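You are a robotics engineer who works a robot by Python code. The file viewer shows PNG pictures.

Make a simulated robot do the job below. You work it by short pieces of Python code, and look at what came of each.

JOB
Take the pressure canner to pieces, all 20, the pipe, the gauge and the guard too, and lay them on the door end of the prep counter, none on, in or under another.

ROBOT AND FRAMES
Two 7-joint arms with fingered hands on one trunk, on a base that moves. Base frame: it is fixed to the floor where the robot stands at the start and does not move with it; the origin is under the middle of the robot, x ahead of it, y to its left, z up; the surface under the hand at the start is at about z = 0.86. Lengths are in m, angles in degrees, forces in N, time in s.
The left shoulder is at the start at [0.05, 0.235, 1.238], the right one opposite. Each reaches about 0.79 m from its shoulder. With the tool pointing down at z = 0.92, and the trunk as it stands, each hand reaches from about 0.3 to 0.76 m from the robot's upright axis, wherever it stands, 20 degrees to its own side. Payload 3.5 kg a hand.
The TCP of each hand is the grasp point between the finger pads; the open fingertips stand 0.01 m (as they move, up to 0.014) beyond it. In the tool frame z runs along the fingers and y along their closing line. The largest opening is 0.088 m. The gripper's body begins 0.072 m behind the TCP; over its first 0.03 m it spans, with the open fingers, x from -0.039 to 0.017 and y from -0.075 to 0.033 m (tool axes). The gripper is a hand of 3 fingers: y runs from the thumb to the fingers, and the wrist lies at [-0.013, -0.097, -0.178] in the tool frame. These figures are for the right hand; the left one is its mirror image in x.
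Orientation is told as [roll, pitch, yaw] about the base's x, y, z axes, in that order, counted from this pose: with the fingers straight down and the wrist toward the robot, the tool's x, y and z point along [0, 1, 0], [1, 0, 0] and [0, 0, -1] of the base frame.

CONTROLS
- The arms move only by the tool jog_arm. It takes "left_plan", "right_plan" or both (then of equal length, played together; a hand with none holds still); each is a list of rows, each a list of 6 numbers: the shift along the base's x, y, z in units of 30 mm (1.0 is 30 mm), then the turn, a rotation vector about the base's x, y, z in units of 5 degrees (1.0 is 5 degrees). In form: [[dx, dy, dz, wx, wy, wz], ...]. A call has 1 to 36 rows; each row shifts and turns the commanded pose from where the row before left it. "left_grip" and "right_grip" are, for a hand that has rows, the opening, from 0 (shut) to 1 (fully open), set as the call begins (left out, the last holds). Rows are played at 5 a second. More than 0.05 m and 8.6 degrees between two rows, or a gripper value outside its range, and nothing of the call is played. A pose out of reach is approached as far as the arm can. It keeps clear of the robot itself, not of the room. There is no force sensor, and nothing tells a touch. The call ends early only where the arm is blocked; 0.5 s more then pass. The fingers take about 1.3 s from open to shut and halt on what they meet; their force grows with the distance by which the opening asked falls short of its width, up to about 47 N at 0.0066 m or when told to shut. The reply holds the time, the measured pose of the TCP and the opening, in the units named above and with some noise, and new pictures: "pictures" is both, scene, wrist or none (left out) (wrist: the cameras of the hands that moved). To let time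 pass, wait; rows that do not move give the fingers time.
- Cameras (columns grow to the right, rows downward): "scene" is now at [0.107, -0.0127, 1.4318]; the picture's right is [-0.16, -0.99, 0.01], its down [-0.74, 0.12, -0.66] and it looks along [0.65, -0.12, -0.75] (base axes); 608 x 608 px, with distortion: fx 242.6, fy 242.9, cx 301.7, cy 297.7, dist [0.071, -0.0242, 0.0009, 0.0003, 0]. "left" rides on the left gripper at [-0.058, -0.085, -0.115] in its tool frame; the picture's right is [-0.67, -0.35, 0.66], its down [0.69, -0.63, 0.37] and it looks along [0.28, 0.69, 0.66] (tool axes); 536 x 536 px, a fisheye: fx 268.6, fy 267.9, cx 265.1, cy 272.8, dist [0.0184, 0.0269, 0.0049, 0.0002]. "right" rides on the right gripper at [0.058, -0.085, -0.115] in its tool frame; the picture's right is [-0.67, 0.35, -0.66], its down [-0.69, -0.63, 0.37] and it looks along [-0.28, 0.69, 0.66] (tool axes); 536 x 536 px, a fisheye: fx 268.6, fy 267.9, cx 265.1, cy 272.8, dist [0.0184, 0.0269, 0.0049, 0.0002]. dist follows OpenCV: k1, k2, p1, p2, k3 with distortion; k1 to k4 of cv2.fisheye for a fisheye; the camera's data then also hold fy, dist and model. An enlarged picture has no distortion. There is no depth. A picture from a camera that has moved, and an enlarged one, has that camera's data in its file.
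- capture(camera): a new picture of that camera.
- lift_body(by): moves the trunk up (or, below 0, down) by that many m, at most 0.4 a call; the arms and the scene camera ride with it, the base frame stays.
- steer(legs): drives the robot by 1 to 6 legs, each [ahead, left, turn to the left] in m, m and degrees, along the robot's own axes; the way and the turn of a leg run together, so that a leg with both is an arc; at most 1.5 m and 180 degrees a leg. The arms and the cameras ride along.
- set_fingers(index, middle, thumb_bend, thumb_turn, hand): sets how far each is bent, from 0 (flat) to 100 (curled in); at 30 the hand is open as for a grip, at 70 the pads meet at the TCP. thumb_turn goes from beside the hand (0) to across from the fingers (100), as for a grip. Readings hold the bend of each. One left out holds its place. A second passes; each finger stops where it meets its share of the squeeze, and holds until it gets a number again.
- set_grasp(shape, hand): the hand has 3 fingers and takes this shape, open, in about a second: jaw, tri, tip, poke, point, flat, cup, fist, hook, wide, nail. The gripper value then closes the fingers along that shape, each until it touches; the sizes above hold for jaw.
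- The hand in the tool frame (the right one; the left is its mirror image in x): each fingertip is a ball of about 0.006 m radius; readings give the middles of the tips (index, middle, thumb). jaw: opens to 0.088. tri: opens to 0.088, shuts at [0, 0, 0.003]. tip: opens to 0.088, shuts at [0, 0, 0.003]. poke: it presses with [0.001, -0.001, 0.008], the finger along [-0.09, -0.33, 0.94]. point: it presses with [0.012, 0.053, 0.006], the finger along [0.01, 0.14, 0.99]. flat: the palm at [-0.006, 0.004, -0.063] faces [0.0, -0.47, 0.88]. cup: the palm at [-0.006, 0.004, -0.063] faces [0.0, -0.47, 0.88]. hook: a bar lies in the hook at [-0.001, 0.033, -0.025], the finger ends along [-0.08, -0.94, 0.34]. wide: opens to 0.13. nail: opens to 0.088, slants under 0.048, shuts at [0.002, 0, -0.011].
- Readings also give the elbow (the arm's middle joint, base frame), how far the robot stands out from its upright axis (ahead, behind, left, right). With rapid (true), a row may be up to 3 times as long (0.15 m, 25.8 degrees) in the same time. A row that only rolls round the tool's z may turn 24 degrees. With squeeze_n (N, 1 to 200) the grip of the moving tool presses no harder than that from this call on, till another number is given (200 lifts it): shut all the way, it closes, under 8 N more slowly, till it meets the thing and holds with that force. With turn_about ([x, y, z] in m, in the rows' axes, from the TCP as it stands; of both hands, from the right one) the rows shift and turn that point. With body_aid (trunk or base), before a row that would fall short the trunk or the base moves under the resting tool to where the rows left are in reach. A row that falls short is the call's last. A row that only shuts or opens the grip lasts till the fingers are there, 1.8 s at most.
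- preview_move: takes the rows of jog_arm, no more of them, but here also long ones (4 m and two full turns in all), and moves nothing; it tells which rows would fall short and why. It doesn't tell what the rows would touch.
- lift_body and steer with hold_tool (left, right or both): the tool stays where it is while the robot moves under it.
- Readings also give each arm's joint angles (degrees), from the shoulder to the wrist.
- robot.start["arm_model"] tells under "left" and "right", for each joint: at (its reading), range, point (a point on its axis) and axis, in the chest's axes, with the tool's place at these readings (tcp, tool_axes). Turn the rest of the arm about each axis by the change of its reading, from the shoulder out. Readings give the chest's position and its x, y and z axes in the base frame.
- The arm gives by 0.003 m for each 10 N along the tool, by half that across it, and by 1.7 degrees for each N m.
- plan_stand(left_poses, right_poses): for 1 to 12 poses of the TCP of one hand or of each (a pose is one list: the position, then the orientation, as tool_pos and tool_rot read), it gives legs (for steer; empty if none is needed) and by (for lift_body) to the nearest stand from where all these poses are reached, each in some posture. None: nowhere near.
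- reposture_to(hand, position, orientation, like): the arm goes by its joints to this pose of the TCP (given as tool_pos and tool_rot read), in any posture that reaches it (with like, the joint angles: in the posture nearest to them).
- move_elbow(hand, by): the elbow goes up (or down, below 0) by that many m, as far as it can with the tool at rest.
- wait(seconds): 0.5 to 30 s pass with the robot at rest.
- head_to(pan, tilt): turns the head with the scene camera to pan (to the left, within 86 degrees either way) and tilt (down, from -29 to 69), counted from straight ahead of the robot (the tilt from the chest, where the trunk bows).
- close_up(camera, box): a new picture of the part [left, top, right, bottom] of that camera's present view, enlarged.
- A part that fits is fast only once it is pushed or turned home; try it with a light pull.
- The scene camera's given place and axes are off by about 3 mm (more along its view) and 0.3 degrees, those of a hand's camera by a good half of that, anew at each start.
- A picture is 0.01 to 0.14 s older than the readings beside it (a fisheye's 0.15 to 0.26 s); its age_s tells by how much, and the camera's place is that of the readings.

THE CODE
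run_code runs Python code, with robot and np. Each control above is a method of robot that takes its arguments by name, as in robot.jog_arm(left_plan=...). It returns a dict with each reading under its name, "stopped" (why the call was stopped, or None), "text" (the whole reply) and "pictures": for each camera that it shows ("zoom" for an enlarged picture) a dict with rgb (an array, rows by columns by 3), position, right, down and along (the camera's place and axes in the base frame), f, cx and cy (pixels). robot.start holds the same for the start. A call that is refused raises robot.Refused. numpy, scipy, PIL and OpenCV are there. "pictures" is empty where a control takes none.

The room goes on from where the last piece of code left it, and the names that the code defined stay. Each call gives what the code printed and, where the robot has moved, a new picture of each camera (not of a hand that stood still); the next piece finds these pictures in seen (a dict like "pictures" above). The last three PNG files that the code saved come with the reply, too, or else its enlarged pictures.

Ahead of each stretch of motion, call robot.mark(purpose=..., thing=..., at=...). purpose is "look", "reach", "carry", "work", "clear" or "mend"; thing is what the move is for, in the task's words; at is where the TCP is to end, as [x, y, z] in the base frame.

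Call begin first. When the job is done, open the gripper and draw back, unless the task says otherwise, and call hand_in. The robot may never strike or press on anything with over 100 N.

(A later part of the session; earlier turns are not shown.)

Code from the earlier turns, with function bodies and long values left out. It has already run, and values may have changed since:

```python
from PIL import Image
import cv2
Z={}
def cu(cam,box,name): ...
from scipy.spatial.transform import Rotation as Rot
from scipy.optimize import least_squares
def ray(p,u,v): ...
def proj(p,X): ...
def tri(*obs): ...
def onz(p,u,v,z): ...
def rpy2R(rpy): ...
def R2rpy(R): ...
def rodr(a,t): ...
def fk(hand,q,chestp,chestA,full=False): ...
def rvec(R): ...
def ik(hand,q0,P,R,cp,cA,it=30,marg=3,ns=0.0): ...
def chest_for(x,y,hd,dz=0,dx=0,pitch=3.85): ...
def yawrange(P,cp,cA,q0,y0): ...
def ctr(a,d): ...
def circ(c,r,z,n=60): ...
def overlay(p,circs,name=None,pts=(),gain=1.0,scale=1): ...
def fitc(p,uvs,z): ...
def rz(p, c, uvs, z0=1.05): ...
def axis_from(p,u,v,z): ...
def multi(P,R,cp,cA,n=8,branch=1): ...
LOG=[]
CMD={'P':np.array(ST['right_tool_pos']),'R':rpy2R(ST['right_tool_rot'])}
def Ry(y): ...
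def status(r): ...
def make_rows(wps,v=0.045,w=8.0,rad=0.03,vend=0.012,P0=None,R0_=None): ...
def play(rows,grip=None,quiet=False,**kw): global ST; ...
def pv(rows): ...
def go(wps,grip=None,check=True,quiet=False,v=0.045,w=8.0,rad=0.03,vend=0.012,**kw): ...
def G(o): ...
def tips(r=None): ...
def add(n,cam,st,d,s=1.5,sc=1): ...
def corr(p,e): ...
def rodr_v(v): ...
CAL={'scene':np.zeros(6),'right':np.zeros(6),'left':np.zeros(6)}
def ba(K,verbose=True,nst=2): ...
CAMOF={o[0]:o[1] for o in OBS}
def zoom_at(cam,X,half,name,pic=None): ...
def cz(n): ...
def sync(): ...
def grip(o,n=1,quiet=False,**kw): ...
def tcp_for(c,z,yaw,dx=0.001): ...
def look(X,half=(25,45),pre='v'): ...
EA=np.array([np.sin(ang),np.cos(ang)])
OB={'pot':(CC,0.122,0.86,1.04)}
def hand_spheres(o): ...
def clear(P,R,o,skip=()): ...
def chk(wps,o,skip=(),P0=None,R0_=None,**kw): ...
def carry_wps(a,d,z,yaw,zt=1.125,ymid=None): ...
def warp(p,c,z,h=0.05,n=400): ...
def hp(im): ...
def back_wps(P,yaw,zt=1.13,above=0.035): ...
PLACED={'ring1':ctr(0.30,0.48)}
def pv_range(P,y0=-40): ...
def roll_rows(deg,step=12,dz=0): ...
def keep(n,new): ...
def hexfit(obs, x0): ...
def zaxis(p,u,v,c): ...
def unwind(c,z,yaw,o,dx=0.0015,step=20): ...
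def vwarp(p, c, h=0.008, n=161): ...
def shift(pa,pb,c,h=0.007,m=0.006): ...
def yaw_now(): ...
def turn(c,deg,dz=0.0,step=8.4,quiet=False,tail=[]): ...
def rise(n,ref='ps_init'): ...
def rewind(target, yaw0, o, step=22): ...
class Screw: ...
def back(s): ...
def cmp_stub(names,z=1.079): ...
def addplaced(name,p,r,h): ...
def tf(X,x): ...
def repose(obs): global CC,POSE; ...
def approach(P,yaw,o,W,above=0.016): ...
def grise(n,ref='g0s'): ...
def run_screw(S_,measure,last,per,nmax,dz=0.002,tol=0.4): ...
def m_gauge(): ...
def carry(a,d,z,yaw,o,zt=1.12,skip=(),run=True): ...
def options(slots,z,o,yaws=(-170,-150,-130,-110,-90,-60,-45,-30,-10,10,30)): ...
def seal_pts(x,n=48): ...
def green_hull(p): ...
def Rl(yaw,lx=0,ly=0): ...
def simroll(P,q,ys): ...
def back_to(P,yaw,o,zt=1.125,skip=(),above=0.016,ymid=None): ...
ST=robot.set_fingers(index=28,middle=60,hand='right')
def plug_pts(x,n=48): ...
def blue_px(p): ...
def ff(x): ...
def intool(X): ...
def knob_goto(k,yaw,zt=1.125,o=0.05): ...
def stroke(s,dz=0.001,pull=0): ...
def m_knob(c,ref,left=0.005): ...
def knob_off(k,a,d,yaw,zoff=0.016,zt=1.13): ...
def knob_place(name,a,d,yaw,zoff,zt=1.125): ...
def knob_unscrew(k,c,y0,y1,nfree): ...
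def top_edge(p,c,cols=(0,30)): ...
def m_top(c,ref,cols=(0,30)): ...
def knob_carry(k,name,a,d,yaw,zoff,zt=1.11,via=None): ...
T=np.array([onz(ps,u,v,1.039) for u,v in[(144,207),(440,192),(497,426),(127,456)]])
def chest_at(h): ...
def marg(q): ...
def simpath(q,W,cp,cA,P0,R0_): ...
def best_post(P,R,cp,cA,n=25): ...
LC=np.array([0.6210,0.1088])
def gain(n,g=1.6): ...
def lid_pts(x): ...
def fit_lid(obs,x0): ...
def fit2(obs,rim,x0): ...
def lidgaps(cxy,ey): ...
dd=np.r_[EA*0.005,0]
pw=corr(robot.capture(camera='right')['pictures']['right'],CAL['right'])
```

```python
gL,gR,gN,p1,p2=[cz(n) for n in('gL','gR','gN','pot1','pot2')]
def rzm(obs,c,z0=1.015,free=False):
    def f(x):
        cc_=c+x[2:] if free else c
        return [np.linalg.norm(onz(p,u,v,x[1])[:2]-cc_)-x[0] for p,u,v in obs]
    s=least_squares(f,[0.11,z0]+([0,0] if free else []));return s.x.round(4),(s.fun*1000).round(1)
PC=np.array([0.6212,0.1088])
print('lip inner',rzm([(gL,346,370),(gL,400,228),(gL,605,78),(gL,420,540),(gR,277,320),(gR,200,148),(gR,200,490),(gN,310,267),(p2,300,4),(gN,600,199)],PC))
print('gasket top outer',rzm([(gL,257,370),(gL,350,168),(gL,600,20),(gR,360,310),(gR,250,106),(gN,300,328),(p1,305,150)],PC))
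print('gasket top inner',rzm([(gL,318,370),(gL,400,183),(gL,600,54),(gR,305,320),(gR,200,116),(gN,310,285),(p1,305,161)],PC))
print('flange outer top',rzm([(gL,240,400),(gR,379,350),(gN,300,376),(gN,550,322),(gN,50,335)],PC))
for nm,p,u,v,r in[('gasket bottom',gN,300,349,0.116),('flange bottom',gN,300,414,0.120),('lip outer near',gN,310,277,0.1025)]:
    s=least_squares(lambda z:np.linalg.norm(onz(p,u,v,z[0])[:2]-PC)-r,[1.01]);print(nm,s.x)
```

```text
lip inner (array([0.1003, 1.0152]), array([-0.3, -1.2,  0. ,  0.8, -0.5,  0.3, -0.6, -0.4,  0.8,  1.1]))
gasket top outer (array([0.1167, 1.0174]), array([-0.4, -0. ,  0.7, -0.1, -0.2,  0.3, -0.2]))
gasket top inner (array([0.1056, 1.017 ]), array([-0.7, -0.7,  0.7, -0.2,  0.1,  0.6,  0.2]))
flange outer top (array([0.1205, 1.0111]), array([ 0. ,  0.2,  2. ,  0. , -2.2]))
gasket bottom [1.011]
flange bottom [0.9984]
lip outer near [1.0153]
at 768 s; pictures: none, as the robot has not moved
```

```python
print(list(Z.keys()))
seenN=set()
for r in LOG:
    if r.get('right_shape')=='nail':
        key=round(r['right_opening'],3)
        if key not in seenN: seenN.add(key);print(r['time_s'],r['right_opening'],r['right_fingertips'],r['right_bend'],r['right_tool_pos'][2])
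import os;print(sorted(os.listdir('.')))
```

```text
['s0', 'l0', 'r0', 's1', 's2', 's3', 's4', 'l1', 'l2', 'l3', 'l4', 'r1', 'start_scene', 'start_right', 'start_left', 's5', 's6', 's7', 'r2', 'l5', 's8', 's9', 'l6', 'leftlook', 't0', 't1', 'a0', 'a1', 'a2', 'c0', 'c1', 'vs', 'vr', 'w1', 'ringhold', 'b1', 'b0', 'us', 'ur', 'pipe_s', 'pipe_r', 'hx1', 't2', 't3', 't4', 'hx2', 'ps0', 'hx3', 't5', 'ps1', 'hx4', 'ps_init', 'ps2', 'ps3', 'ps4', 'ps5', 'ps6', 'ps7a', 'ps7', 'ps8', 't6', 'g0s', 'g0r', 'g1s', 'g3s', 'gs', 'gr', 'se_s', 'se_r', 'm_r', 'ms', 'mr', 'hs', 'ms2', 'mr2', 'k1', 'k2', 'k3', 'y0s', 'y0r', 'y1s', 'y1r', 't7', 'y1z', 'y2s', 'y2r', 'y3r', 'pin_s', 'pin_r', 'z1', 'z2', 'pl_s', 'pl_r', 't8', 'kFL0s', 'kFL0r', 'kFL1s', 'kFR0s', 'kFR0r', 'kFR1s', 'kNL0s', 'kNL0r', 'kNL1s', 'kNR0s', 'kNR0r', 'kNR1s', 'kNR1r', 'kNR2s', 'kNR2r', 'kNR3s', 'kNR3r', 'lid0', 'lidh', 'lid1', 'pot0', 'pot1', 'pot2', 'gL', 'gR', 'gN']
253.1 0.0383 [[0.0007, 0.0229, -0.0104], [-0.0083, -0.0027, -0.0401], [0.0002, -0.0235, -0.0112]] [64.0, 93.0, 39.0, 100.0] 1.056
254.2 0.0341 [[0.0007, 0.0229, -0.0104], [-0.0087, -0.0033, -0.039], [0.0019, -0.0231, -0.0117]] [64.0, 93.0, 44.0, 100.0] 1.0336
255.9 0.0155 [[0.0014, 0.013, -0.0098], [-0.0078, -0.0034, -0.0454], [0.0016, -0.0163, -0.0121]] [72.0, 97.0, 50.0, 100.0] 1.0329
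257.8 0.0156 [[0.0016, 0.0136, -0.0102], [-0.0075, -0.0023, -0.0476], [0.0023, -0.0162, -0.0107]] [72.0, 100.0, 50.0, 100.0] 1.0803
261.7 0.0001 [[0.0034, 0.002, -0.0099], [-0.0079, -0.0037, -0.0449], [0.002, -0.0067, -0.0121]] [76.0, 98.0, 53.0, 100.0] 0.8596
['.link', '.mark', '.new', '.shown', 'a0.png', 'a1.png', 'a2.png', 'b0.png', 'b1.png', 'c0.png', 'c1.png', 'cmp.png', 'gL.png', 'gN.png', 'gR.png', 'hs.png', 'k1.png', 'k2.png', 'k3.png', 'kFR1s.png', 'kNL1s.png', 'l0.png', 'l1.png', 'l2.png', 'l3.png', 'l4.png', 'l5.png', 'l6.png', 'lid0.png', 'lid1.png', 'lidh.png', 'mr.png', 'ms.png', 'now.json', 'o0.png', 'o1.png', 'pics', 'pl_r.png', 'pl_s.png', 'pot0.png', 'pot1.png', 'pot2.png', 'printed.txt', 'ps7a.png', 'r0.png', 'r1.png', 'r2.png', 's0.png', 's1.png', 's2.png', 's3.png', 's4.png', 's5.png', 's6.png', 's7.png', 's8.png', 's9.png', 't0.png', 't1.png', 't2.png', 't3.png', 't4.png', 't5.png', 't6.png', 't7.png', 't8.png', 'ur.png', 'us.png', 'vr.png', 'vs.png', 'w.png', 'wp.png', 'y1z.png', 'y3r.png', 'z1.png', 'z2.png']
at 768 s; pictures: none, as the robot has not moved
```

```python
ims=[np.clip(cv2.resize(Z[n]['rgb'],(536,536)).astype(float)*1.8,0,255).astype(np.uint8) for n in('se_s','se_r','m_r','gs','gr','hs')]
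Image.fromarray(np.vstack([np.hstack(ims[:3]),np.hstack(ims[3:])])).save('cmp.png')
im=np.clip(Z['kNR2s']['rgb'].astype(float)*2.2,0,255).astype(np.uint8)
Image.fromarray(np.hstack([cv2.resize(im[220:420,40:240],(700,700),interpolation=cv2.INTER_CUBIC),cv2.resize(im[170:370,408:608],(700,700),interpolation=cv2.INTER_CUBIC)])).save('wp.png')
```

```text
at 768 s; pictures: cmp.png, wp.png
```

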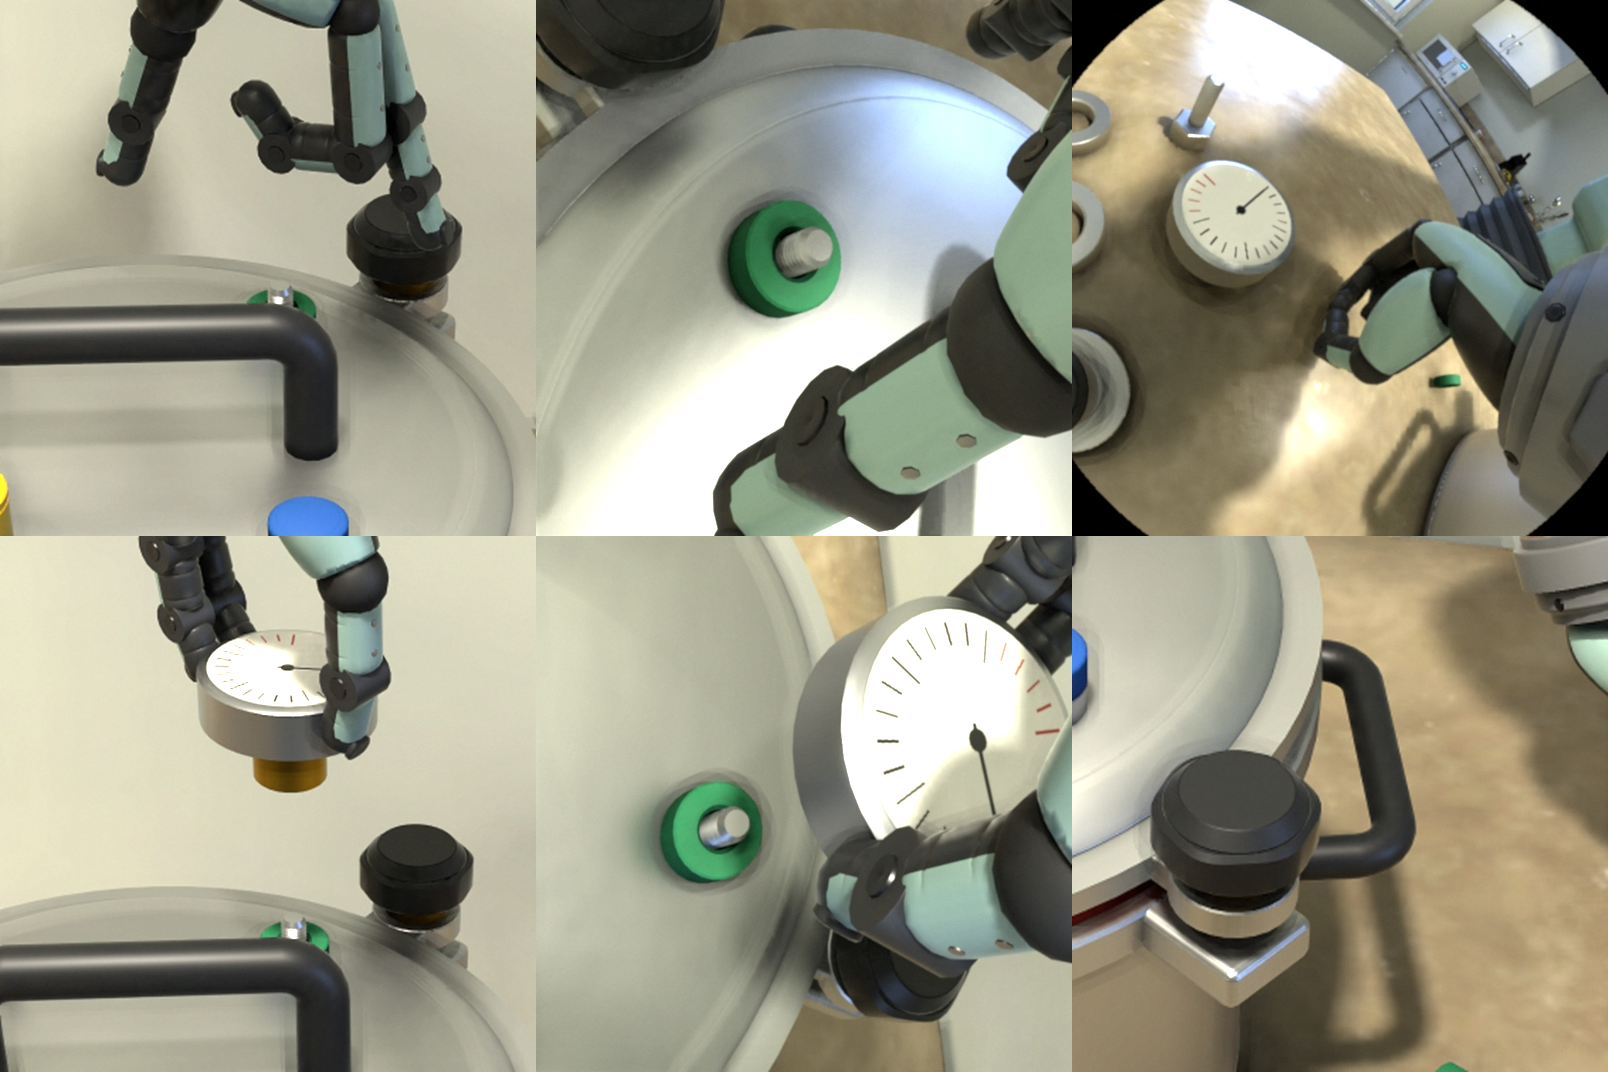

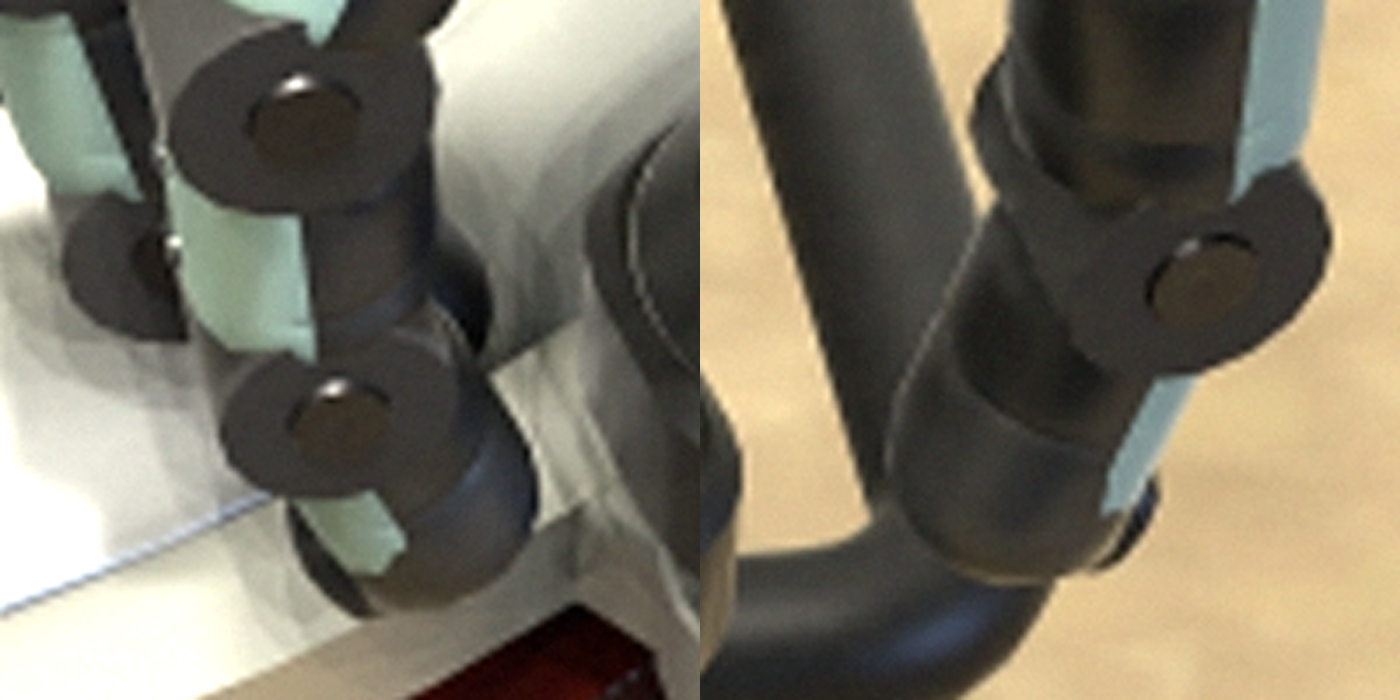

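```python
OB['pot']=(PC,0.122,0.86,1.02)
for k_,t in zip(('studkFL','studkFR','studkNR','studkNL'),T): OB[k_]=(t[:2],0.005,1.0,1.04)
yg=-83.0;ur=-np.array([np.cos(np.radians(yg)),np.sin(np.radians(yg))]);Gp=PC+0.1112*ur
Rg=Rl(yg,-9);Pg=np.r_[Gp,1.0215]+Ry(yg)[:,0]*0.001
robot.mark(purpose='reach',thing='gasket',at=list(Pg))
c=CMD['P'].copy()
W=[(c+[0,0,0.075],None),(np.array([0.645,-0.30,1.07]),-100),(np.array([0.62,-0.05,1.11]),Rl(-90,-4)),(np.r_[Pg[:2]-ur*0.01,1.10],Rg),(Pg+[0,0,0.05],Rg),(Pg+[0,0,0.018],Rg)]
print(chk(W,0.038,('pot',),rad=0.025))
cp,cA,_,_=chest_at(ST['robot x, y, heading'][2]);print(simpath(np.array(ST['right_joint angles']),W,cp,cA,c,CMD['R']))
print(intool(np.r_[0.667,-0.426,0.9185]))
```

```text
rows 20 fingers (0.001, 'p_lidh3', 0) body (0.027, 'p_lidh4', 0) | every row is in reach
0.001
(array([  93.8278,   45.0427, -102.5886,   52.646 , -151.5959,  155.9576,  -92.0871]), False, array([67., 20., 38., 40.,  3.,  3., 75.]))
[  2.4   3.5 -18. ]
at 768 s; pictures: scene
```

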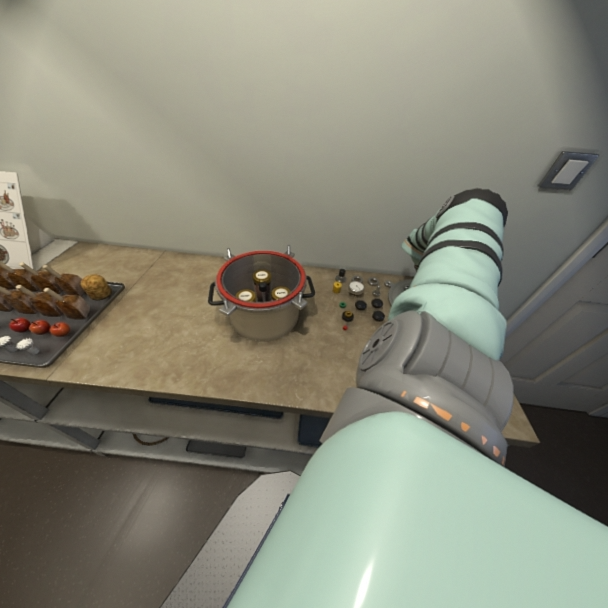

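```python
q0=np.array(ST['right_joint angles']);GC=ctr(0.135,0.135)
for nm,yg,side,lx in(('left f-in',-83,-1,-9),('right t-in',-83,1,9),('far t-in',7,1,9),('right t-in',-100,1,9),('right t-in',-65,1,9),('left f-in',-65,-1,-9)):
    u=np.array([np.cos(np.radians(yg)),np.sin(np.radians(yg))]);Gp=PC+side*0.1112*u;Rg=Rl(yg,lx);Pg=np.r_[Gp,1.0215]
    W=[(c+[0,0,0.075],None),(np.array([0.645,-0.30,1.07]),-100),(np.r_[Pg[:2],1.10],Rg),(Pg,Rg)]
    q1,ok,mm=simpath(q0,W,cp,cA,c,CMD['R']);print(nm,yg,Gp.round(3),ok,q1.round(0),mm)
    for yp in(-100,-120,-140,-160):
        up=np.array([np.cos(np.radians(yp)),np.sin(np.radians(yp))]);Pp=np.r_[GC+side*0.1112*up,0.872]
        q2,ok,mm=simpath(q1,[(Pg+[0,0,0.07],Ry(yg)),(Pp+[0,0,0.2],yp),(Pp,yp)],cp,cA,Pg,Rg);print('      place',yp,Pp.round(3),ok,q2.round(0),mm)
```

```text
left f-in -83 [0.608 0.219] True [  91.   44. -100.   52. -152.  154.  -90.] [67. 20. 38. 42.  3.  3. 75.]
      place -100 [ 0.427 -0.275  0.872] False [  74.  118. -144.  130. -143.   73.  -13.] [73.  3.  3.  3. 12.  5. 83.]
      place -120 [ 0.464 -0.289  0.872] False [  59.  116. -125.  117. -115.   68.  -17.] [73.  3. 22. 13. 12.  4. 83.]
      place -140 [ 0.493 -0.313  0.872] True [  77.  114. -144.  100.  -93.   70.  -25.] [73.  4.  3. 25. 12.  3. 83.]
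      place -160 [ 0.513 -0.347  0.872] True [  67.  107. -144.   83.  -64.   70.  -36.] [73.  9.  3. 34. 12.  3. 83.]
right t-in -83 [ 0.635 -0.002] True [  37.   90.  -36.   99. -157.  143.  -83.] [93. 20. 52. 42.  6. 11. 79.]
      place -100 [ 0.389 -0.494  0.872] False [  12.  111. -124.  107.   29.  -20. -143.] [27.  3. 23. 11.  3.  7.  3.]
      place -120 [ 0.352 -0.481  0.872] False [ -62.  112.  -49.  108.   72.  -14. -165.] [ 3.  3. 49.  9.  3.  7.  7.]
      place -140 [ 0.323 -0.456  0.872] False [-63. 113. -48. 110. -64.  16. -26.] [ 3.  3. 49.  9.  3.  6. 40.]
      place -160 [ 0.304 -0.423  0.872] False [-63. 113. -47. 111. -31.  23. -45.] [ 3.  3. 50. 10.  3.  6. 64.]
far t-in 7 [0.732 0.122] True [  49.   79.  -42.   81. -144.   90. -147.] [93. 20. 52. 42. 20. 58. 20.]
      place -100 [ 0.389 -0.494  0.872] False [ -63.  111.  -48.  107.   31.  -19. -139.] [ 3.  3. 48.  4.  3. 68. 26.]
      place -120 [ 0.352 -0.481  0.872] False [ -62.  112.  -49.  108.   72.  -14. -165.] [ 3.  3. 49.  3. 15. 57.  3.]
      place -140 [ 0.323 -0.456  0.872] False [-63. 113. -48. 110. -64.  16. -26.] [ 3.  3. 49.  3. 14. 49. 26.]
      place -160 [ 0.304 -0.423  0.872] False [-63. 113. -47. 111. -31.  23. -45.] [ 3.  3. 48.  3. 12. 28. 26.]
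right t-in -100 [ 0.602 -0.001] True [  36.   89.  -34.  102. -154.  150.  -68.] [93. 19. 52. 40.  9.  4. 91.]
      place -100 [ 0.389 -0.494  0.872] False [  12.  111. -124.  107.   29.  -20. -143.] [25.  3. 23. 10.  6.  3.  3.]
      place -120 [ 0.352 -0.481  0.872] False [ -61.  112.  -51.  109.   72.  -14. -165.] [ 5.  3. 49.  9.  6.  3.  3.]
      place -140 [ 0.323 -0.456  0.872] False [-63. 113. -48. 110. -64.  16. -26.] [ 3.  3. 50.  9.  6.  3. 52.]
      place -160 [ 0.304 -0.423  0.872] False [-63. 113. -47. 111. -31.  23. -45.] [ 3.  3. 49.  9.  6.  3. 63.]
right t-in -65 [0.668 0.008] True [  40.   89.  -39.   96. -157.  132.  -96.] [93. 20. 52. 44.  6. 22. 67.]
      place -100 [ 0.389 -0.494  0.872] False [  12.  111. -124.  107.   29.  -20. -143.] [29.  3. 23. 10.  3. 20.  3.]
      place -120 [ 0.352 -0.481  0.872] False [ -62.  112.  -49.  108.   72.  -14. -165.] [ 3.  3. 49.  9.  3. 20.  3.]
      place -140 [ 0.323 -0.456  0.872] False [-63. 113. -48. 110. -64.  16. -26.] [ 3.  3. 49.  9.  3. 19. 53.]
      place -160 [ 0.304 -0.423  0.872] False [-63. 113. -47. 111. -31.  23. -45.] [ 3.  3. 49.  9.  3. 17. 54.]
left f-in -65 [0.574 0.21 ] True [  90.   53.  -94.   79. -161.  153.  -88.] [69. 19. 47. 35.  3.  3. 76.]
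      place -100 [ 0.427 -0.275  0.872] False [  74.  118. -144.  130. -143.   73.  -13.] [75.  3.  3.  3.  4.  4. 82.]
      place -120 [ 0.464 -0.289  0.872] False [  40.  115. -107.  118. -112.   66.  -16.] [75.  3. 40. 11.  4.  3. 82.]
      place -140 [ 0.493 -0.313  0.872] True [  77.  114. -144.  100.  -93.   70.  -25.] [75.  4.  3. 21.  4.  3. 82.]
      place -160 [ 0.513 -0.347  0.872] True [  67.  107. -144.   83.  -64.   70.  -36.] [75.  8.  3. 28.  4.  3. 82.]
at 768 s; pictures: none, as the robot has not moved
```

```python
def ikopt(q0,P,R,cp,cA,n=40):
    q,ok=ik('right',q0,P,R,cp,cA,it=60,marg=1)
    if not ok: return q,-1
    for i in range(n):
        p,r,pts,axs=fk('right',q,cp,cA,True);J=np.vstack([np.cross(axs,p-pts).T,0.2*axs.T])
        nv=np.linalg.svd(J)[2][-1]
        cost=lambda q_:np.sum(1/(np.maximum(marg(q_),0)+6)**3)
        best=None
        for s in(6,-6,2,-2):
            q2,ok=ik('right',q+s*nv,P,R,cp,cA,it=6,marg=1)
            if ok and cost(q2)<cost(q)-1e-9: best=q2;break
        if best is None: break
        q=best
    return q,round(float(marg(q).min()))
seeds=[np.array([60,90,-70,90,-120,90,-80.]),np.array([40,80,-40,80,-140,90,-140.]),np.array([60,100,-100,100,-90,70,-20.])]
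def bestm(P,R,cp,cA):
    return max(ikopt(s,P,R,cp,cA,25)[1] for s in seeds[:2])
import time;t0=time.time()
for h in(20,30,40):
    cp,cA,_,_=chest_at(h)
    def pose(C,side,y,z,lx): return np.r_[C+side*0.1112*np.array([np.cos(np.radians(y)),np.sin(np.radians(y))]),z],Rl(y,lx)
    print(h,'pick t-in',[(y,bestm(*pose(PC,1,y,1.022,9),cp,cA)) for y in(-83,-65,7,97)],'f-in',[(y,bestm(*pose(PC,-1,y,1.022,-9),cp,cA)) for y in(-83,-10,7,25,97)])
    print('   place t-in',[(y,bestm(*pose(GC,1,y,0.872,0),cp,cA)) for y in(-120,-90,-60,-30,0)],'f-in',[(y,bestm(*pose(GC,-1,y,0.872,0),cp,cA)) for y in(-150,-120,-90,0,40,80)],round(time.time()-t0))
```

```text
20 pick t-in [(-83, 41), (-65, 41), (7, -1), (97, -1)] f-in [(-83, -1), (-10, 27), (7, 17), (25, 5), (97, 58)]
   place t-in [(-120, 34), (-90, 20), (-60, 10), (-30, 7), (0, 24)] f-in [(-150, 51), (-120, 37), (-90, 19), (0, -1), (40, 22), (80, 19)] 1
30 pick t-in [(-83, 40), (-65, 41), (7, 25), (97, -1)] f-in [(-83, -1), (-10, 23), (7, 12), (25, -1), (97, 9)]
   place t-in [(-120, 31), (-90, 26), (-60, 5), (-30, -1), (0, -1)] f-in [(-150, 55), (-120, 35), (-90, 13), (0, -1), (40, 19), (80, 35)] 1
40 pick t-in [(-83, 41), (-65, 38), (7, 35), (97, -1)] f-in [(-83, -1), (-10, 19), (7, 6), (25, -1), (97, 2)]
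   place t-in [(-120, 30), (-90, 18), (-60, -1), (-30, -1), (0, -1)] f-in [(-150, 45), (-120, 30), (-90, 10), (0, -1), (40, -1), (80, 30)] 2
at 768 s; pictures: none, as the robot has not moved
```

```python
def simopt(q,W,cp,cA,P0,R0_,show=False):
    rows,_,_=make_rows(W,P0=P0,R0_=R0_,v=0.03,w=6);P=np.array(P0);R=R0_;mm=np.full(7,999.);okall=True
    for i,row in enumerate(rows):
        P=P+np.array(row[:3])*0.03;R=Rot.from_rotvec(np.radians(np.array(row[3:])*5)).as_matrix()@R
        q,m_=ikopt(q,P,R,cp,cA,2);okall&=m_>=0;mm=np.minimum(mm,marg(q))
        if show and i%3==0: print('    ',P.round(3),q.round(0),fk('right',q,cp,cA,True)[2][3].round(2))
    return q,okall,mm.round(0)
yg=-83;u=np.array([np.cos(np.radians(yg)),np.sin(np.radians(yg))]);Gp=PC+0.1112*u;Rg=Rl(yg,9);Pg=np.r_[Gp,1.0215]
W=[(c+[0,0,0.075],None),(np.array([0.645,-0.30,1.07]),-100),(np.r_[Pg[:2],1.10],Rg),(Pg,Rg)]
for h in(51.9,40,30):
    cp,cA,_,_=chest_at(h)
    q1,ok,mm=simopt(q0,W,cp,cA,c,CMD['R']);print(h,ok,q1.round(0),mm)
    for yp in(-100,-120,-140):
        up=np.array([np.cos(np.radians(yp)),np.sin(np.radians(yp))]);Pp=np.r_[GC+0.1112*up,0.872]
        W2=[(Pg+[0,0,0.07],Ry(yg)),(Pp+[0,0,0.15],yp),(Pp,yp)]
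        q2,ok,mm=simopt(q1,W2,cp,cA,Pg,Rg);print('      place',yp,Pp.round(3),ok,q2.round(0),mm,fk('right',q2,cp,cA,True)[2][3].round(2))
        if h>50: print('          ',pv(make_rows(W+W2,v=0.06,w=12)[0])[:200])
```

```text
51.9 True [  60.   96.  -67.  101. -138.  125.  -70.] [75. 20. 61. 43. 10. 14. 80.]
      place -100 [ 0.389 -0.494  0.872] False [  15.  111. -126.  107. -161.   20.   28.] [42.  1. 14. 11.  3. 22. 91.] [ 0.44 -0.28  1.31]
           right hand would fall short: row 18, 19, 20, 21, 22, 23, 24 (row 18: joint 2 at its end (1 is at the shoulder); short by 0.059 m and 2.0 degrees; another posture of the arm reaches the last pose; with
      place -120 [ 0.352 -0.481  0.872] False [ -47.  112.  -64.  109.   71.  -15. -165.] [ 5.  1. 37. 10. 18. 22.  7.] [ 0.44 -0.27  1.31]
           right hand would fall short: row 18, 19, 20, 21, 22, 23, 24 (row 18: joint 2 at its end (1 is at the shoulder); short by 0.055 m and 4.0 degrees; another posture of the arm reaches the last pose; with
      place -140 [ 0.323 -0.456  0.872] False [-14. 112. -96. 111. -71.  17. -24.] [42.  1. 35.  9. 19. 21. 92.] [ 0.44 -0.27  1.31]
           right hand would fall short: row 18, 19, 20, 21, 22, 23, 24 (row 18: joint 2 at its end (1 is at the shoulder); short by 0.045 m and 5.0 degrees; another posture of the arm reaches the last pose; with
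40 True [  95.   76. -105.   89. -124.  113.  -65.] [62. 38. 35. 50. 22. 35. 83.]
      place -100 [ 0.389 -0.494  0.872] False [  -9.  117.  -81.  111. -135.   35.  -12.] [57.  1. 30. 13. 18. 29. 97.] [ 0.37 -0.34  1.33]
      place -120 [ 0.352 -0.481  0.872] False [  -6.  117.  -84.  113. -114.   38.  -15.] [60.  1. 30. 12. 21. 26. 98.] [ 0.37 -0.34  1.33]
      place -140 [ 0.323 -0.456  0.872] False [ -4. 117. -84. 114. -94.  40. -16.] [59.  1. 30. 11. 25. 24. 99.] [ 0.37 -0.34  1.33]
30 True [  98.   58. -106.   76. -121.  112.  -70.] [62. 56. 33. 45. 29. 42. 83.]
      place -100 [ 0.389 -0.494  0.872] True [  -8.  115.  -63.  111. -132.   53.  -32.] [58.  7. 31. 16. 18. 34. 94.] [ 0.31 -0.4   1.32]
      place -120 [ 0.352 -0.481  0.872] True [  -1.  115.  -69.  112. -119.   58.  -26.] [60.  7. 32. 15. 21. 30. 95.] [ 0.31 -0.4   1.32]
      place -140 [ 0.323 -0.456  0.872] True [   3.  115.  -72.  114. -106.   61.  -19.] [60.  7. 32. 14. 27. 28. 95.] [ 0.31 -0.4   1.32]
at 768 s; pictures: scene
```

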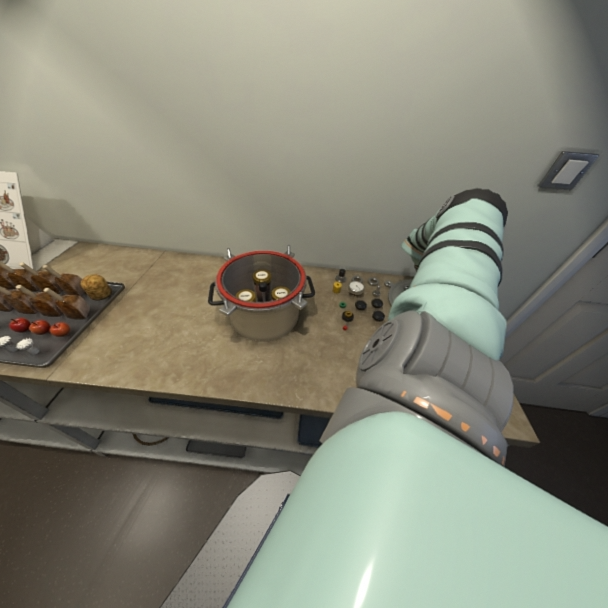

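```python
yg=-83;ug=np.array([np.cos(np.radians(yg)),np.sin(np.radians(yg))]);Gp=PC+0.1112*ug;Rg=Rl(yg,6);Pg=np.r_[Gp,1.0212]+Ry(yg)[:,0]*0.001
robot.mark(purpose='reach',thing='gasket',at=list(Pg))
c=CMD['P'].copy()
W=[(c+[0,0,0.07],None),(np.array([0.652,-0.31,1.06]),-100),(np.r_[Pg[:2]+ug*0.02,1.10],Rg),(Pg+[0,0,0.045],Rg),(Pg+[0,0,0.014],Rg)]
rows,_,_=make_rows(W,rad=0.025,vend=0.008);print(len(rows),pv(rows))
print(chk(W,0.038,('pot','p_lidh'),rad=0.025))
play(rows[:3],quiet=True);play(rows[3:],grip=G(0.022))
print([l for l in ST['text'].split('\n') if 'reach' in l or 'allow' in l])
def show_g(cg=PC,h=(16,45),zoff=0):
    X=np.array(ST['right_tool_pos'])-[0,0,0.005]
    ps,pr=look(X,h)
    for p,n in((ps,'vs'),(pr,'vr')): overlay(p,[(cg,0.1056,1.0175+zoff),(cg,0.1167,1.0175+zoff),(PC,0.1003,1.015),(PC,0.1205,1.011)],n,tips(),gain=1.8)
    t=tips();print('tips r,z',np.linalg.norm(t[:,:2]-PC,axis=1).round(4),t[:,2].round(4))
    return ps,pr
ps,pr=show_g()
```

```text
15 every row is in reach
rows 15 fingers (0.015, 'p_lid', 0) body (0.04, 'wall', 1) | every row is in reach
0.015
t 772.4 stop None P [0.6342, -0.0025, 1.0352] [-0.3, 5.7, -83.3] open 0.0205 q [56.1, 95.0, -58.6, 100.8, -147.9, 138.4, -78.3] elb [0.4955, -0.1891, 1.2738]
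   tips [[0.0055, 0.0168, 0.0044], [-0.0088, 0.0175, 0.0029], [-0.0001, -0.0183, 0.0025]] bend [60.0, 61.0, 61.0, 100.0]
["right joints allow a turn about the tool's z of: [250.0, -120.0]"]
tips r,z [0.1284 0.1295 0.0936] [1.0291 1.0306 1.0345]
at 772 s; pictures: scene, right, vs.png, vr.png
```

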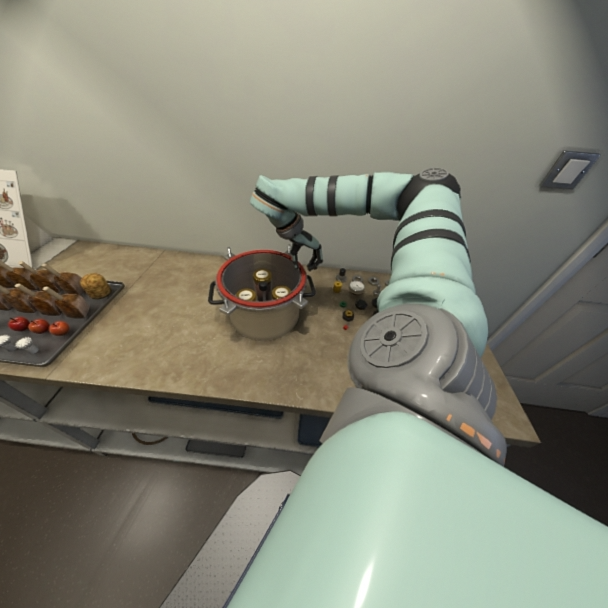

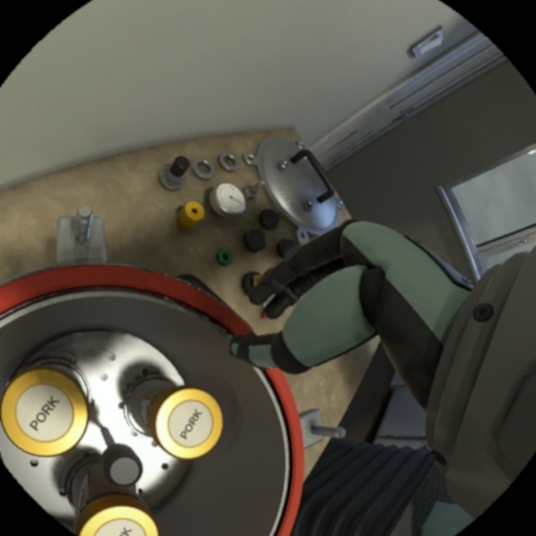

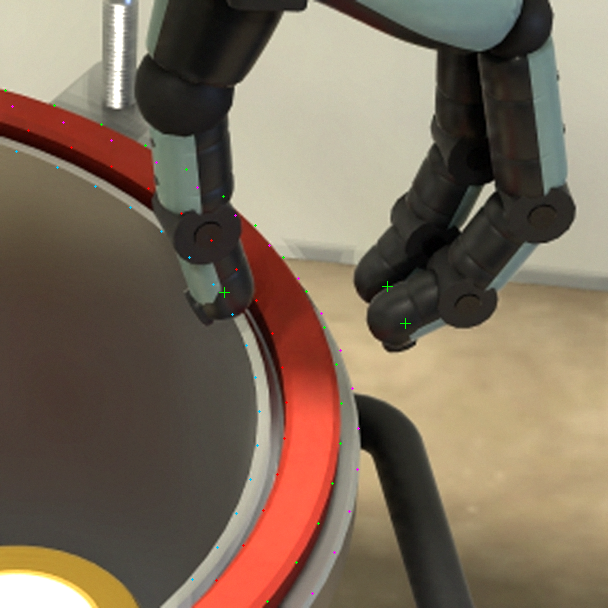

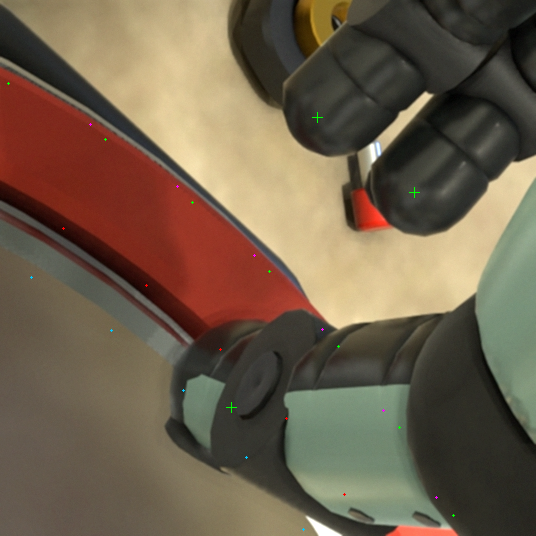

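```python
zoom_at('right',np.r_[PC,0.95],120,'in1');gain('in1',1.5)
zoom_at('right',np.r_[T[1][:2],1.03],45,'stFR');gain('stFR',1.5)
zoom_at('right',np.r_[T[2][:2],1.03],45,'stNR');gain('stNR',1.5)
Z['w_g']=robot.capture(camera='right')['pictures']['right'];CAMOF['w_g']='right'
print(proj(cz('stFR'),T[1]),proj(cz('stNR'),T[2]))
```

```text
[[324.8526 264.4453]] [[295.6828 243.7144]]
at 772 s; pictures: in1.png, stFR.png, stNR.png
```

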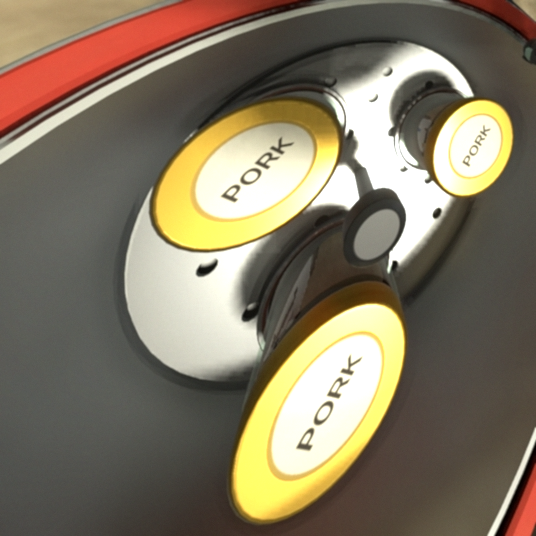

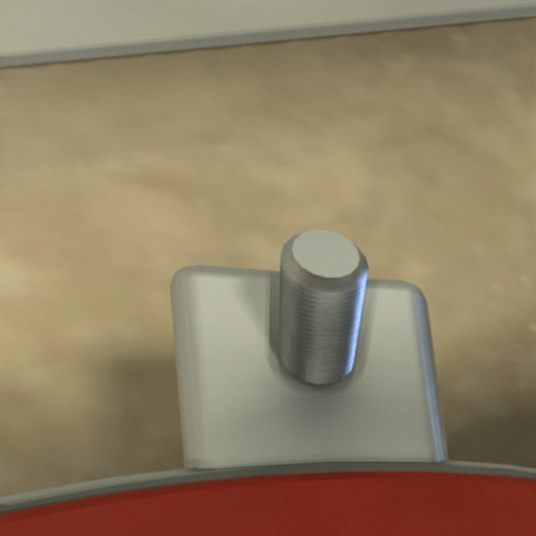

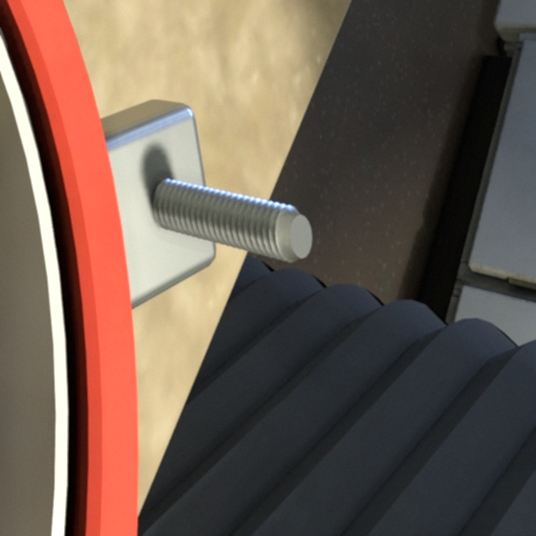

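```python
def shifted(p,d): q=dict(p);q['position']=p['position']+d;return q
a_,b_,v_,i_=cz('stFR'),cz('stNR'),cz('vr'),cz('in1')
def f(d):
    r=[]
    for p,X,u,v in((a_,T[1],326,253),(b_,T[2],301,236)):
        r+=list(onz(shifted(p,d),u,v,X[2])[:2]-X[:2])
    for p,u,v in((v_,0,247),(v_,100,303),(v_,170,361),(b_,54,420),(b_,20,140),(i_,0,166),(i_,150,75),(i_,510,490)):
        r.append(np.linalg.norm(onz(shifted(p,d),u,v,1.015)[:2]-PC)-0.1003)
    return np.array(r)*1000
s=least_squares(f,[0,0,0],x_scale=1e-3);dH=s.x;print('hand offset mm',(dH*1000).round(1),s.fun.round(1))
ii=shifted(i_,dH);p2=cz('pot2')
JAR={}
for nm,a,b in(('far',(300,212),(258,170)),('nearR',(496,394),(476,146)),('nearL',(133,423),(329,402))):
    X,e=tri((p2,*a),(ii,*b));JAR[nm]=X;print(nm,X.round(4),e.round(1),'r',np.linalg.norm(X[:2]-PC).round(4),'az',np.degrees(np.arctan2(*(X[:2]-PC)[::-1])).round(1))
POST,e=tri((p2,311,303),(ii,377,235));print('post',POST.round(4),e.round(1))
print('jar r',[np.linalg.norm(onz(p2,u,v,JAR['far'][2])[:2]-JAR['far'][:2]).round(4) for u,v in((210,218),(394,215),(300,159),(300,272))])
print('post r',[np.linalg.norm(onz(p2,u,v,POST[2]-0.003)[:2]-POST[:2]).round(4) for u,v in((266,313),(355,311))])
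```

```text
hand offset mm [-0.7  0.7 -1.1] [-0.1  0.1  0.  -0.3 -0.1  0.4  0.2 -0.4 -0.4  0.1 -0.3  0.3]
far [0.6769 0.1162 0.9733] [0.3 0.3] r 0.0562 az 7.6
nearR [0.5995 0.0581 0.9727] [0.2 0.2] r 0.0551 az -113.2
nearL [0.5883 0.1546 0.9727] [0.2 0.2] r 0.0564 az 125.7
post [0.6211 0.109  0.9867] [0.5 0.5]
jar r [np.float64(0.0257), np.float64(0.0278), np.float64(0.0251), np.float64(0.0272)]
post r [np.float64(0.0119), np.float64(0.0123)]
at 772 s; pictures: none, as the robot has not moved
```

```python
tgt=np.r_[Pg[:2],1.0215]-dH
e=tgt-np.array(ST['right_tool_pos']);rv=np.degrees(Rot.from_matrix(Rl(yg,4.5)@rpy2R(ST['right_tool_rot']).T).as_rotvec())/5
play([list(e/0.03*f)+list(rv*f) for f in(0.35,0.35,0.2,0.1)],quiet=True)
print('err',((tgt-np.array(ST['right_tool_pos']))*1000).round(1))
grip(0.003,squeeze_n=6)
ps,pr=show_g()
```

```text
err [-0.2 -1.5 -1. ]
t 774.7 stop None P [0.6356, -0.001, 1.0245] [-0.2, 4.7, -82.7] open 0.007 q [57.0, 93.6, -61.9, 100.1, -147.8, 136.1, -76.4] elb [0.5013, -0.1835, 1.2693]
   tips [[0.005, 0.0056, 0.003], [-0.0098, 0.008, 0.0031], [-0.0005, -0.0057, 0.0004]] bend [70.0, 69.0, 67.0, 100.0]
tips r,z [0.1162 0.1188 0.105 ] [1.021  1.0208 1.0246]
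at 775 s; pictures: scene, right, vs.png, vr.png
```

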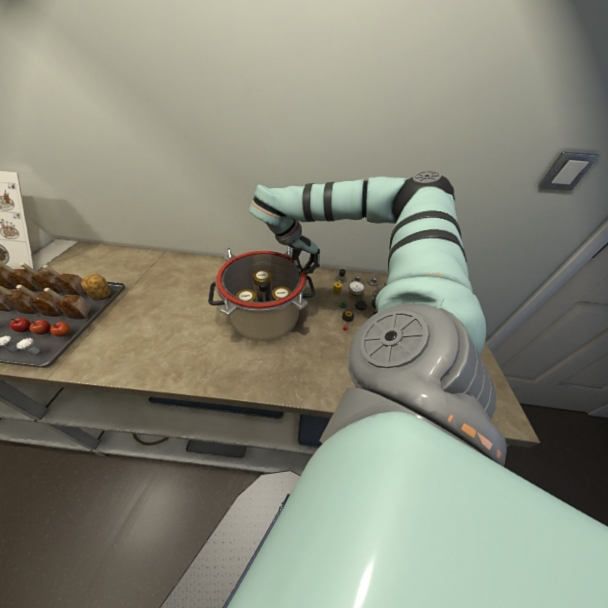

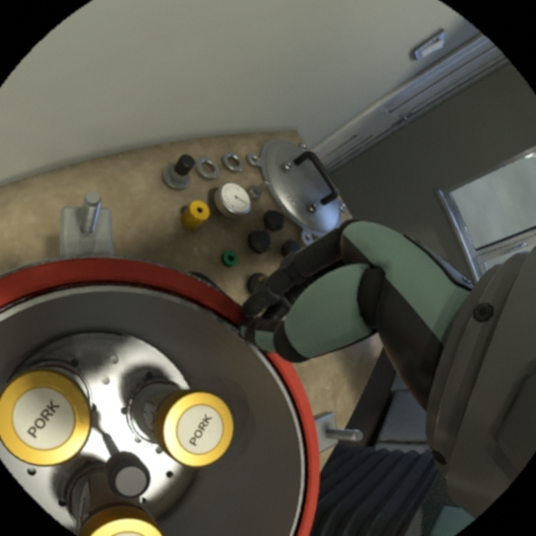

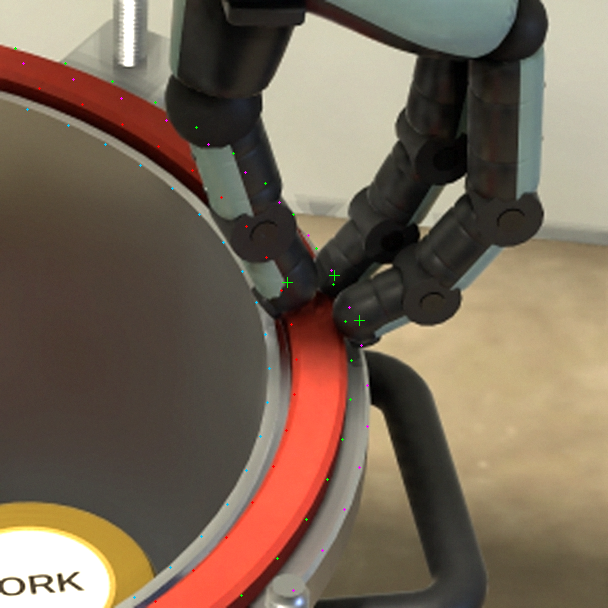

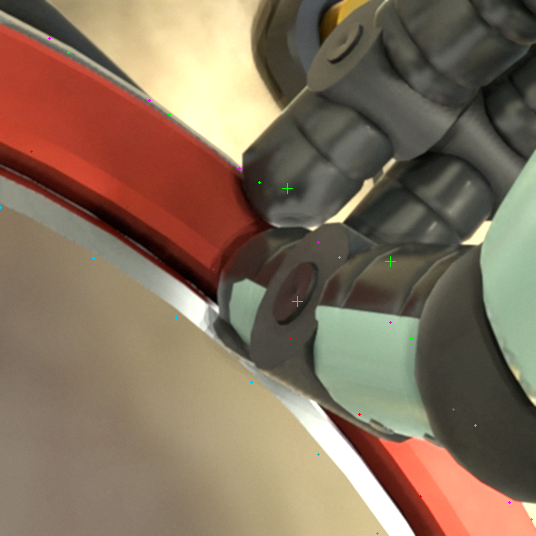

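```python
robot.mark(purpose='mend',thing='gasket',at=list(np.r_[PC+0.1085*ug,1.021]))
tgt=np.r_[PC+0.1082*ug,1.0197]+Ry(yg)[:,0]*0.001-dH
e=tgt-np.array(ST['right_tool_pos'])+[0,0,0.0006];rv=np.degrees(Rot.from_matrix(Rl(yg,2.5)@rpy2R(ST['right_tool_rot']).T).as_rotvec())/5
play([list(np.r_[e[:2]*f,e[2]*g]/0.03)+list(rv*f) for f,g in((0.3,0),(0.5,0.1),(0.2,0.4),(0,0.35),(0,0.15))],grip=G(0.0145))
print('err',((tgt-np.array(ST['right_tool_pos']))*1000).round(1))
ps,pr=show_g(PC-0.003*ug,h=(12,35))
```

```text
t 776.6 stop None P [0.6359, 0.0006, 1.02] [0.5, 2.8, -83.2] open 0.0129 q [63.5, 92.7, -70.8, 99.7, -146.8, 134.6, -73.5] elb [0.5034, -0.1723, 1.2737]
   tips [[0.0056, 0.0132, 0.0037], [-0.0087, 0.013, 0.0039], [0.0004, -0.0142, 0.0028]] bend [63.0, 63.0, 64.0, 100.0]
err [0.2 0.2 0.8]
tips r,z [0.1224 0.1222 0.0949] [1.0157 1.0154 1.0179]
at 777 s; pictures: scene, right, vs.png, vr.png
```

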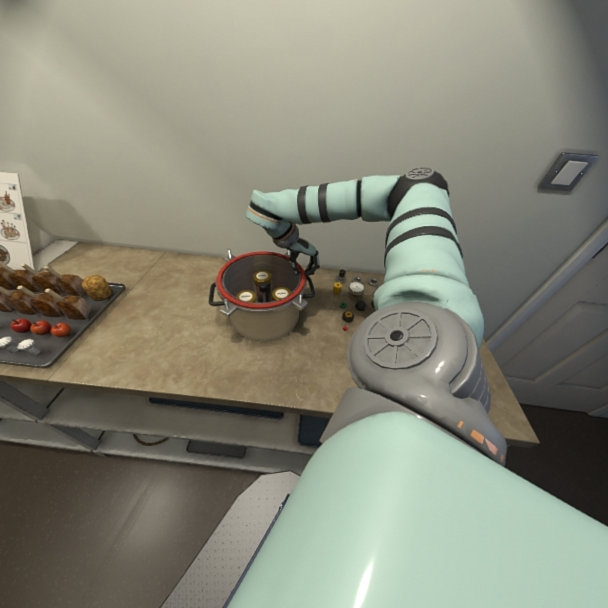

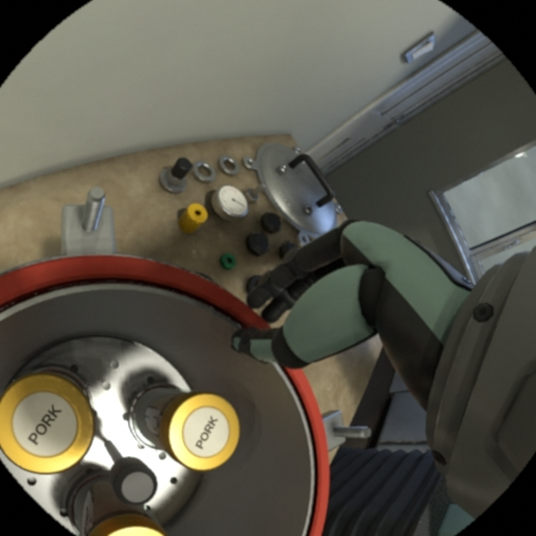

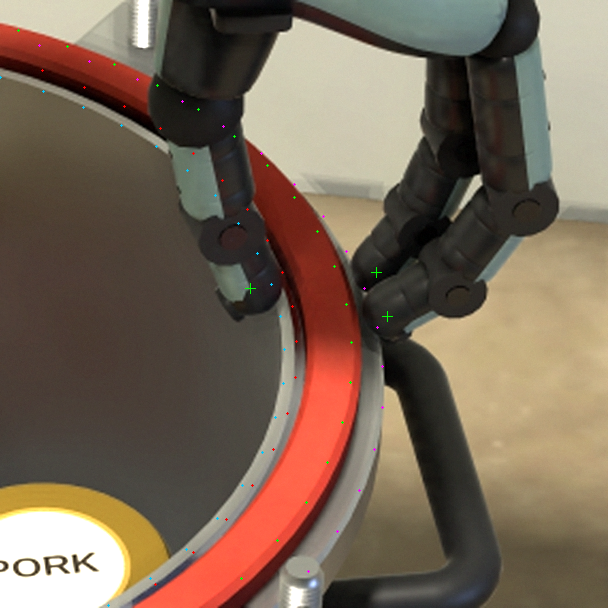

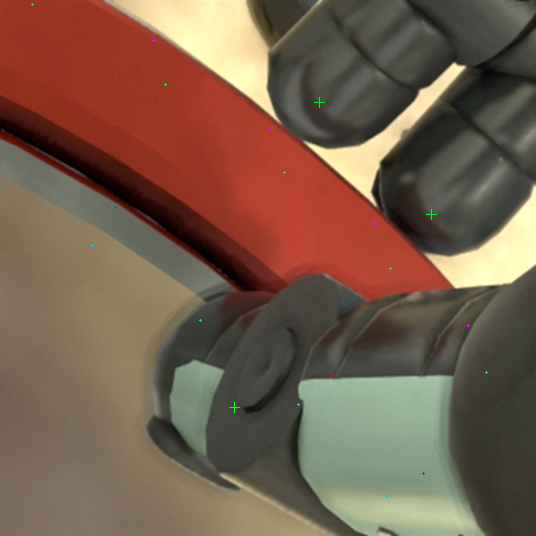

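```python
robot.mark(purpose='work',thing='gasket',at=list(CMD['P']+[0,0,0.01]))
grip(0.004,squeeze_n=5)
t=tips();print('tips r,z',np.linalg.norm(t[:,:2]-PC,axis=1).round(4),t[:,2].round(4))
play([[0,0,d/0.03,0,0,0] for d in(0.0008,0.001,0.0012,0.0015,0.0015,0.0015,0.0015,0.001)])
ps,pr=show_g(PC-0.003*ug,h=(12,35))
```

```text
t 777.5 stop None P [0.6359, 0.0004, 1.0202] [0.5, 2.8, -83.2] open 0.0105 q [63.5, 92.7, -70.8, 99.7, -146.8, 134.6, -73.5] elb [0.5021, -0.1707, 1.2762]
   tips [[0.0053, 0.0101, 0.003], [-0.0078, 0.011, 0.0031], [0.0006, -0.0106, 0.0019]] bend [68.0, 66.0, 65.0, 100.0]
tips r,z [0.1195 0.1204 0.0987] [1.0168 1.0165 1.0188]
t 779.6 stop None P [0.6377, -0.0009, 1.0296] [0.5, 2.8, -83.2] open 0.0067 q [65.0, 93.4, -71.3, 99.8, -147.3, 136.1, -75.0] elb [0.5028, -0.1747, 1.2839]
   tips [[0.0032, 0.0077, 0.0013], [-0.0094, 0.0075, 0.003], [-0.0006, -0.0035, 0.0011]] bend [71.0, 68.0, 74.0, 100.0]
tips r,z [0.1187 0.1184 0.1074] [1.028  1.0262 1.0287]
at 780 s; pictures: scene, right, vs.png, vr.png
```

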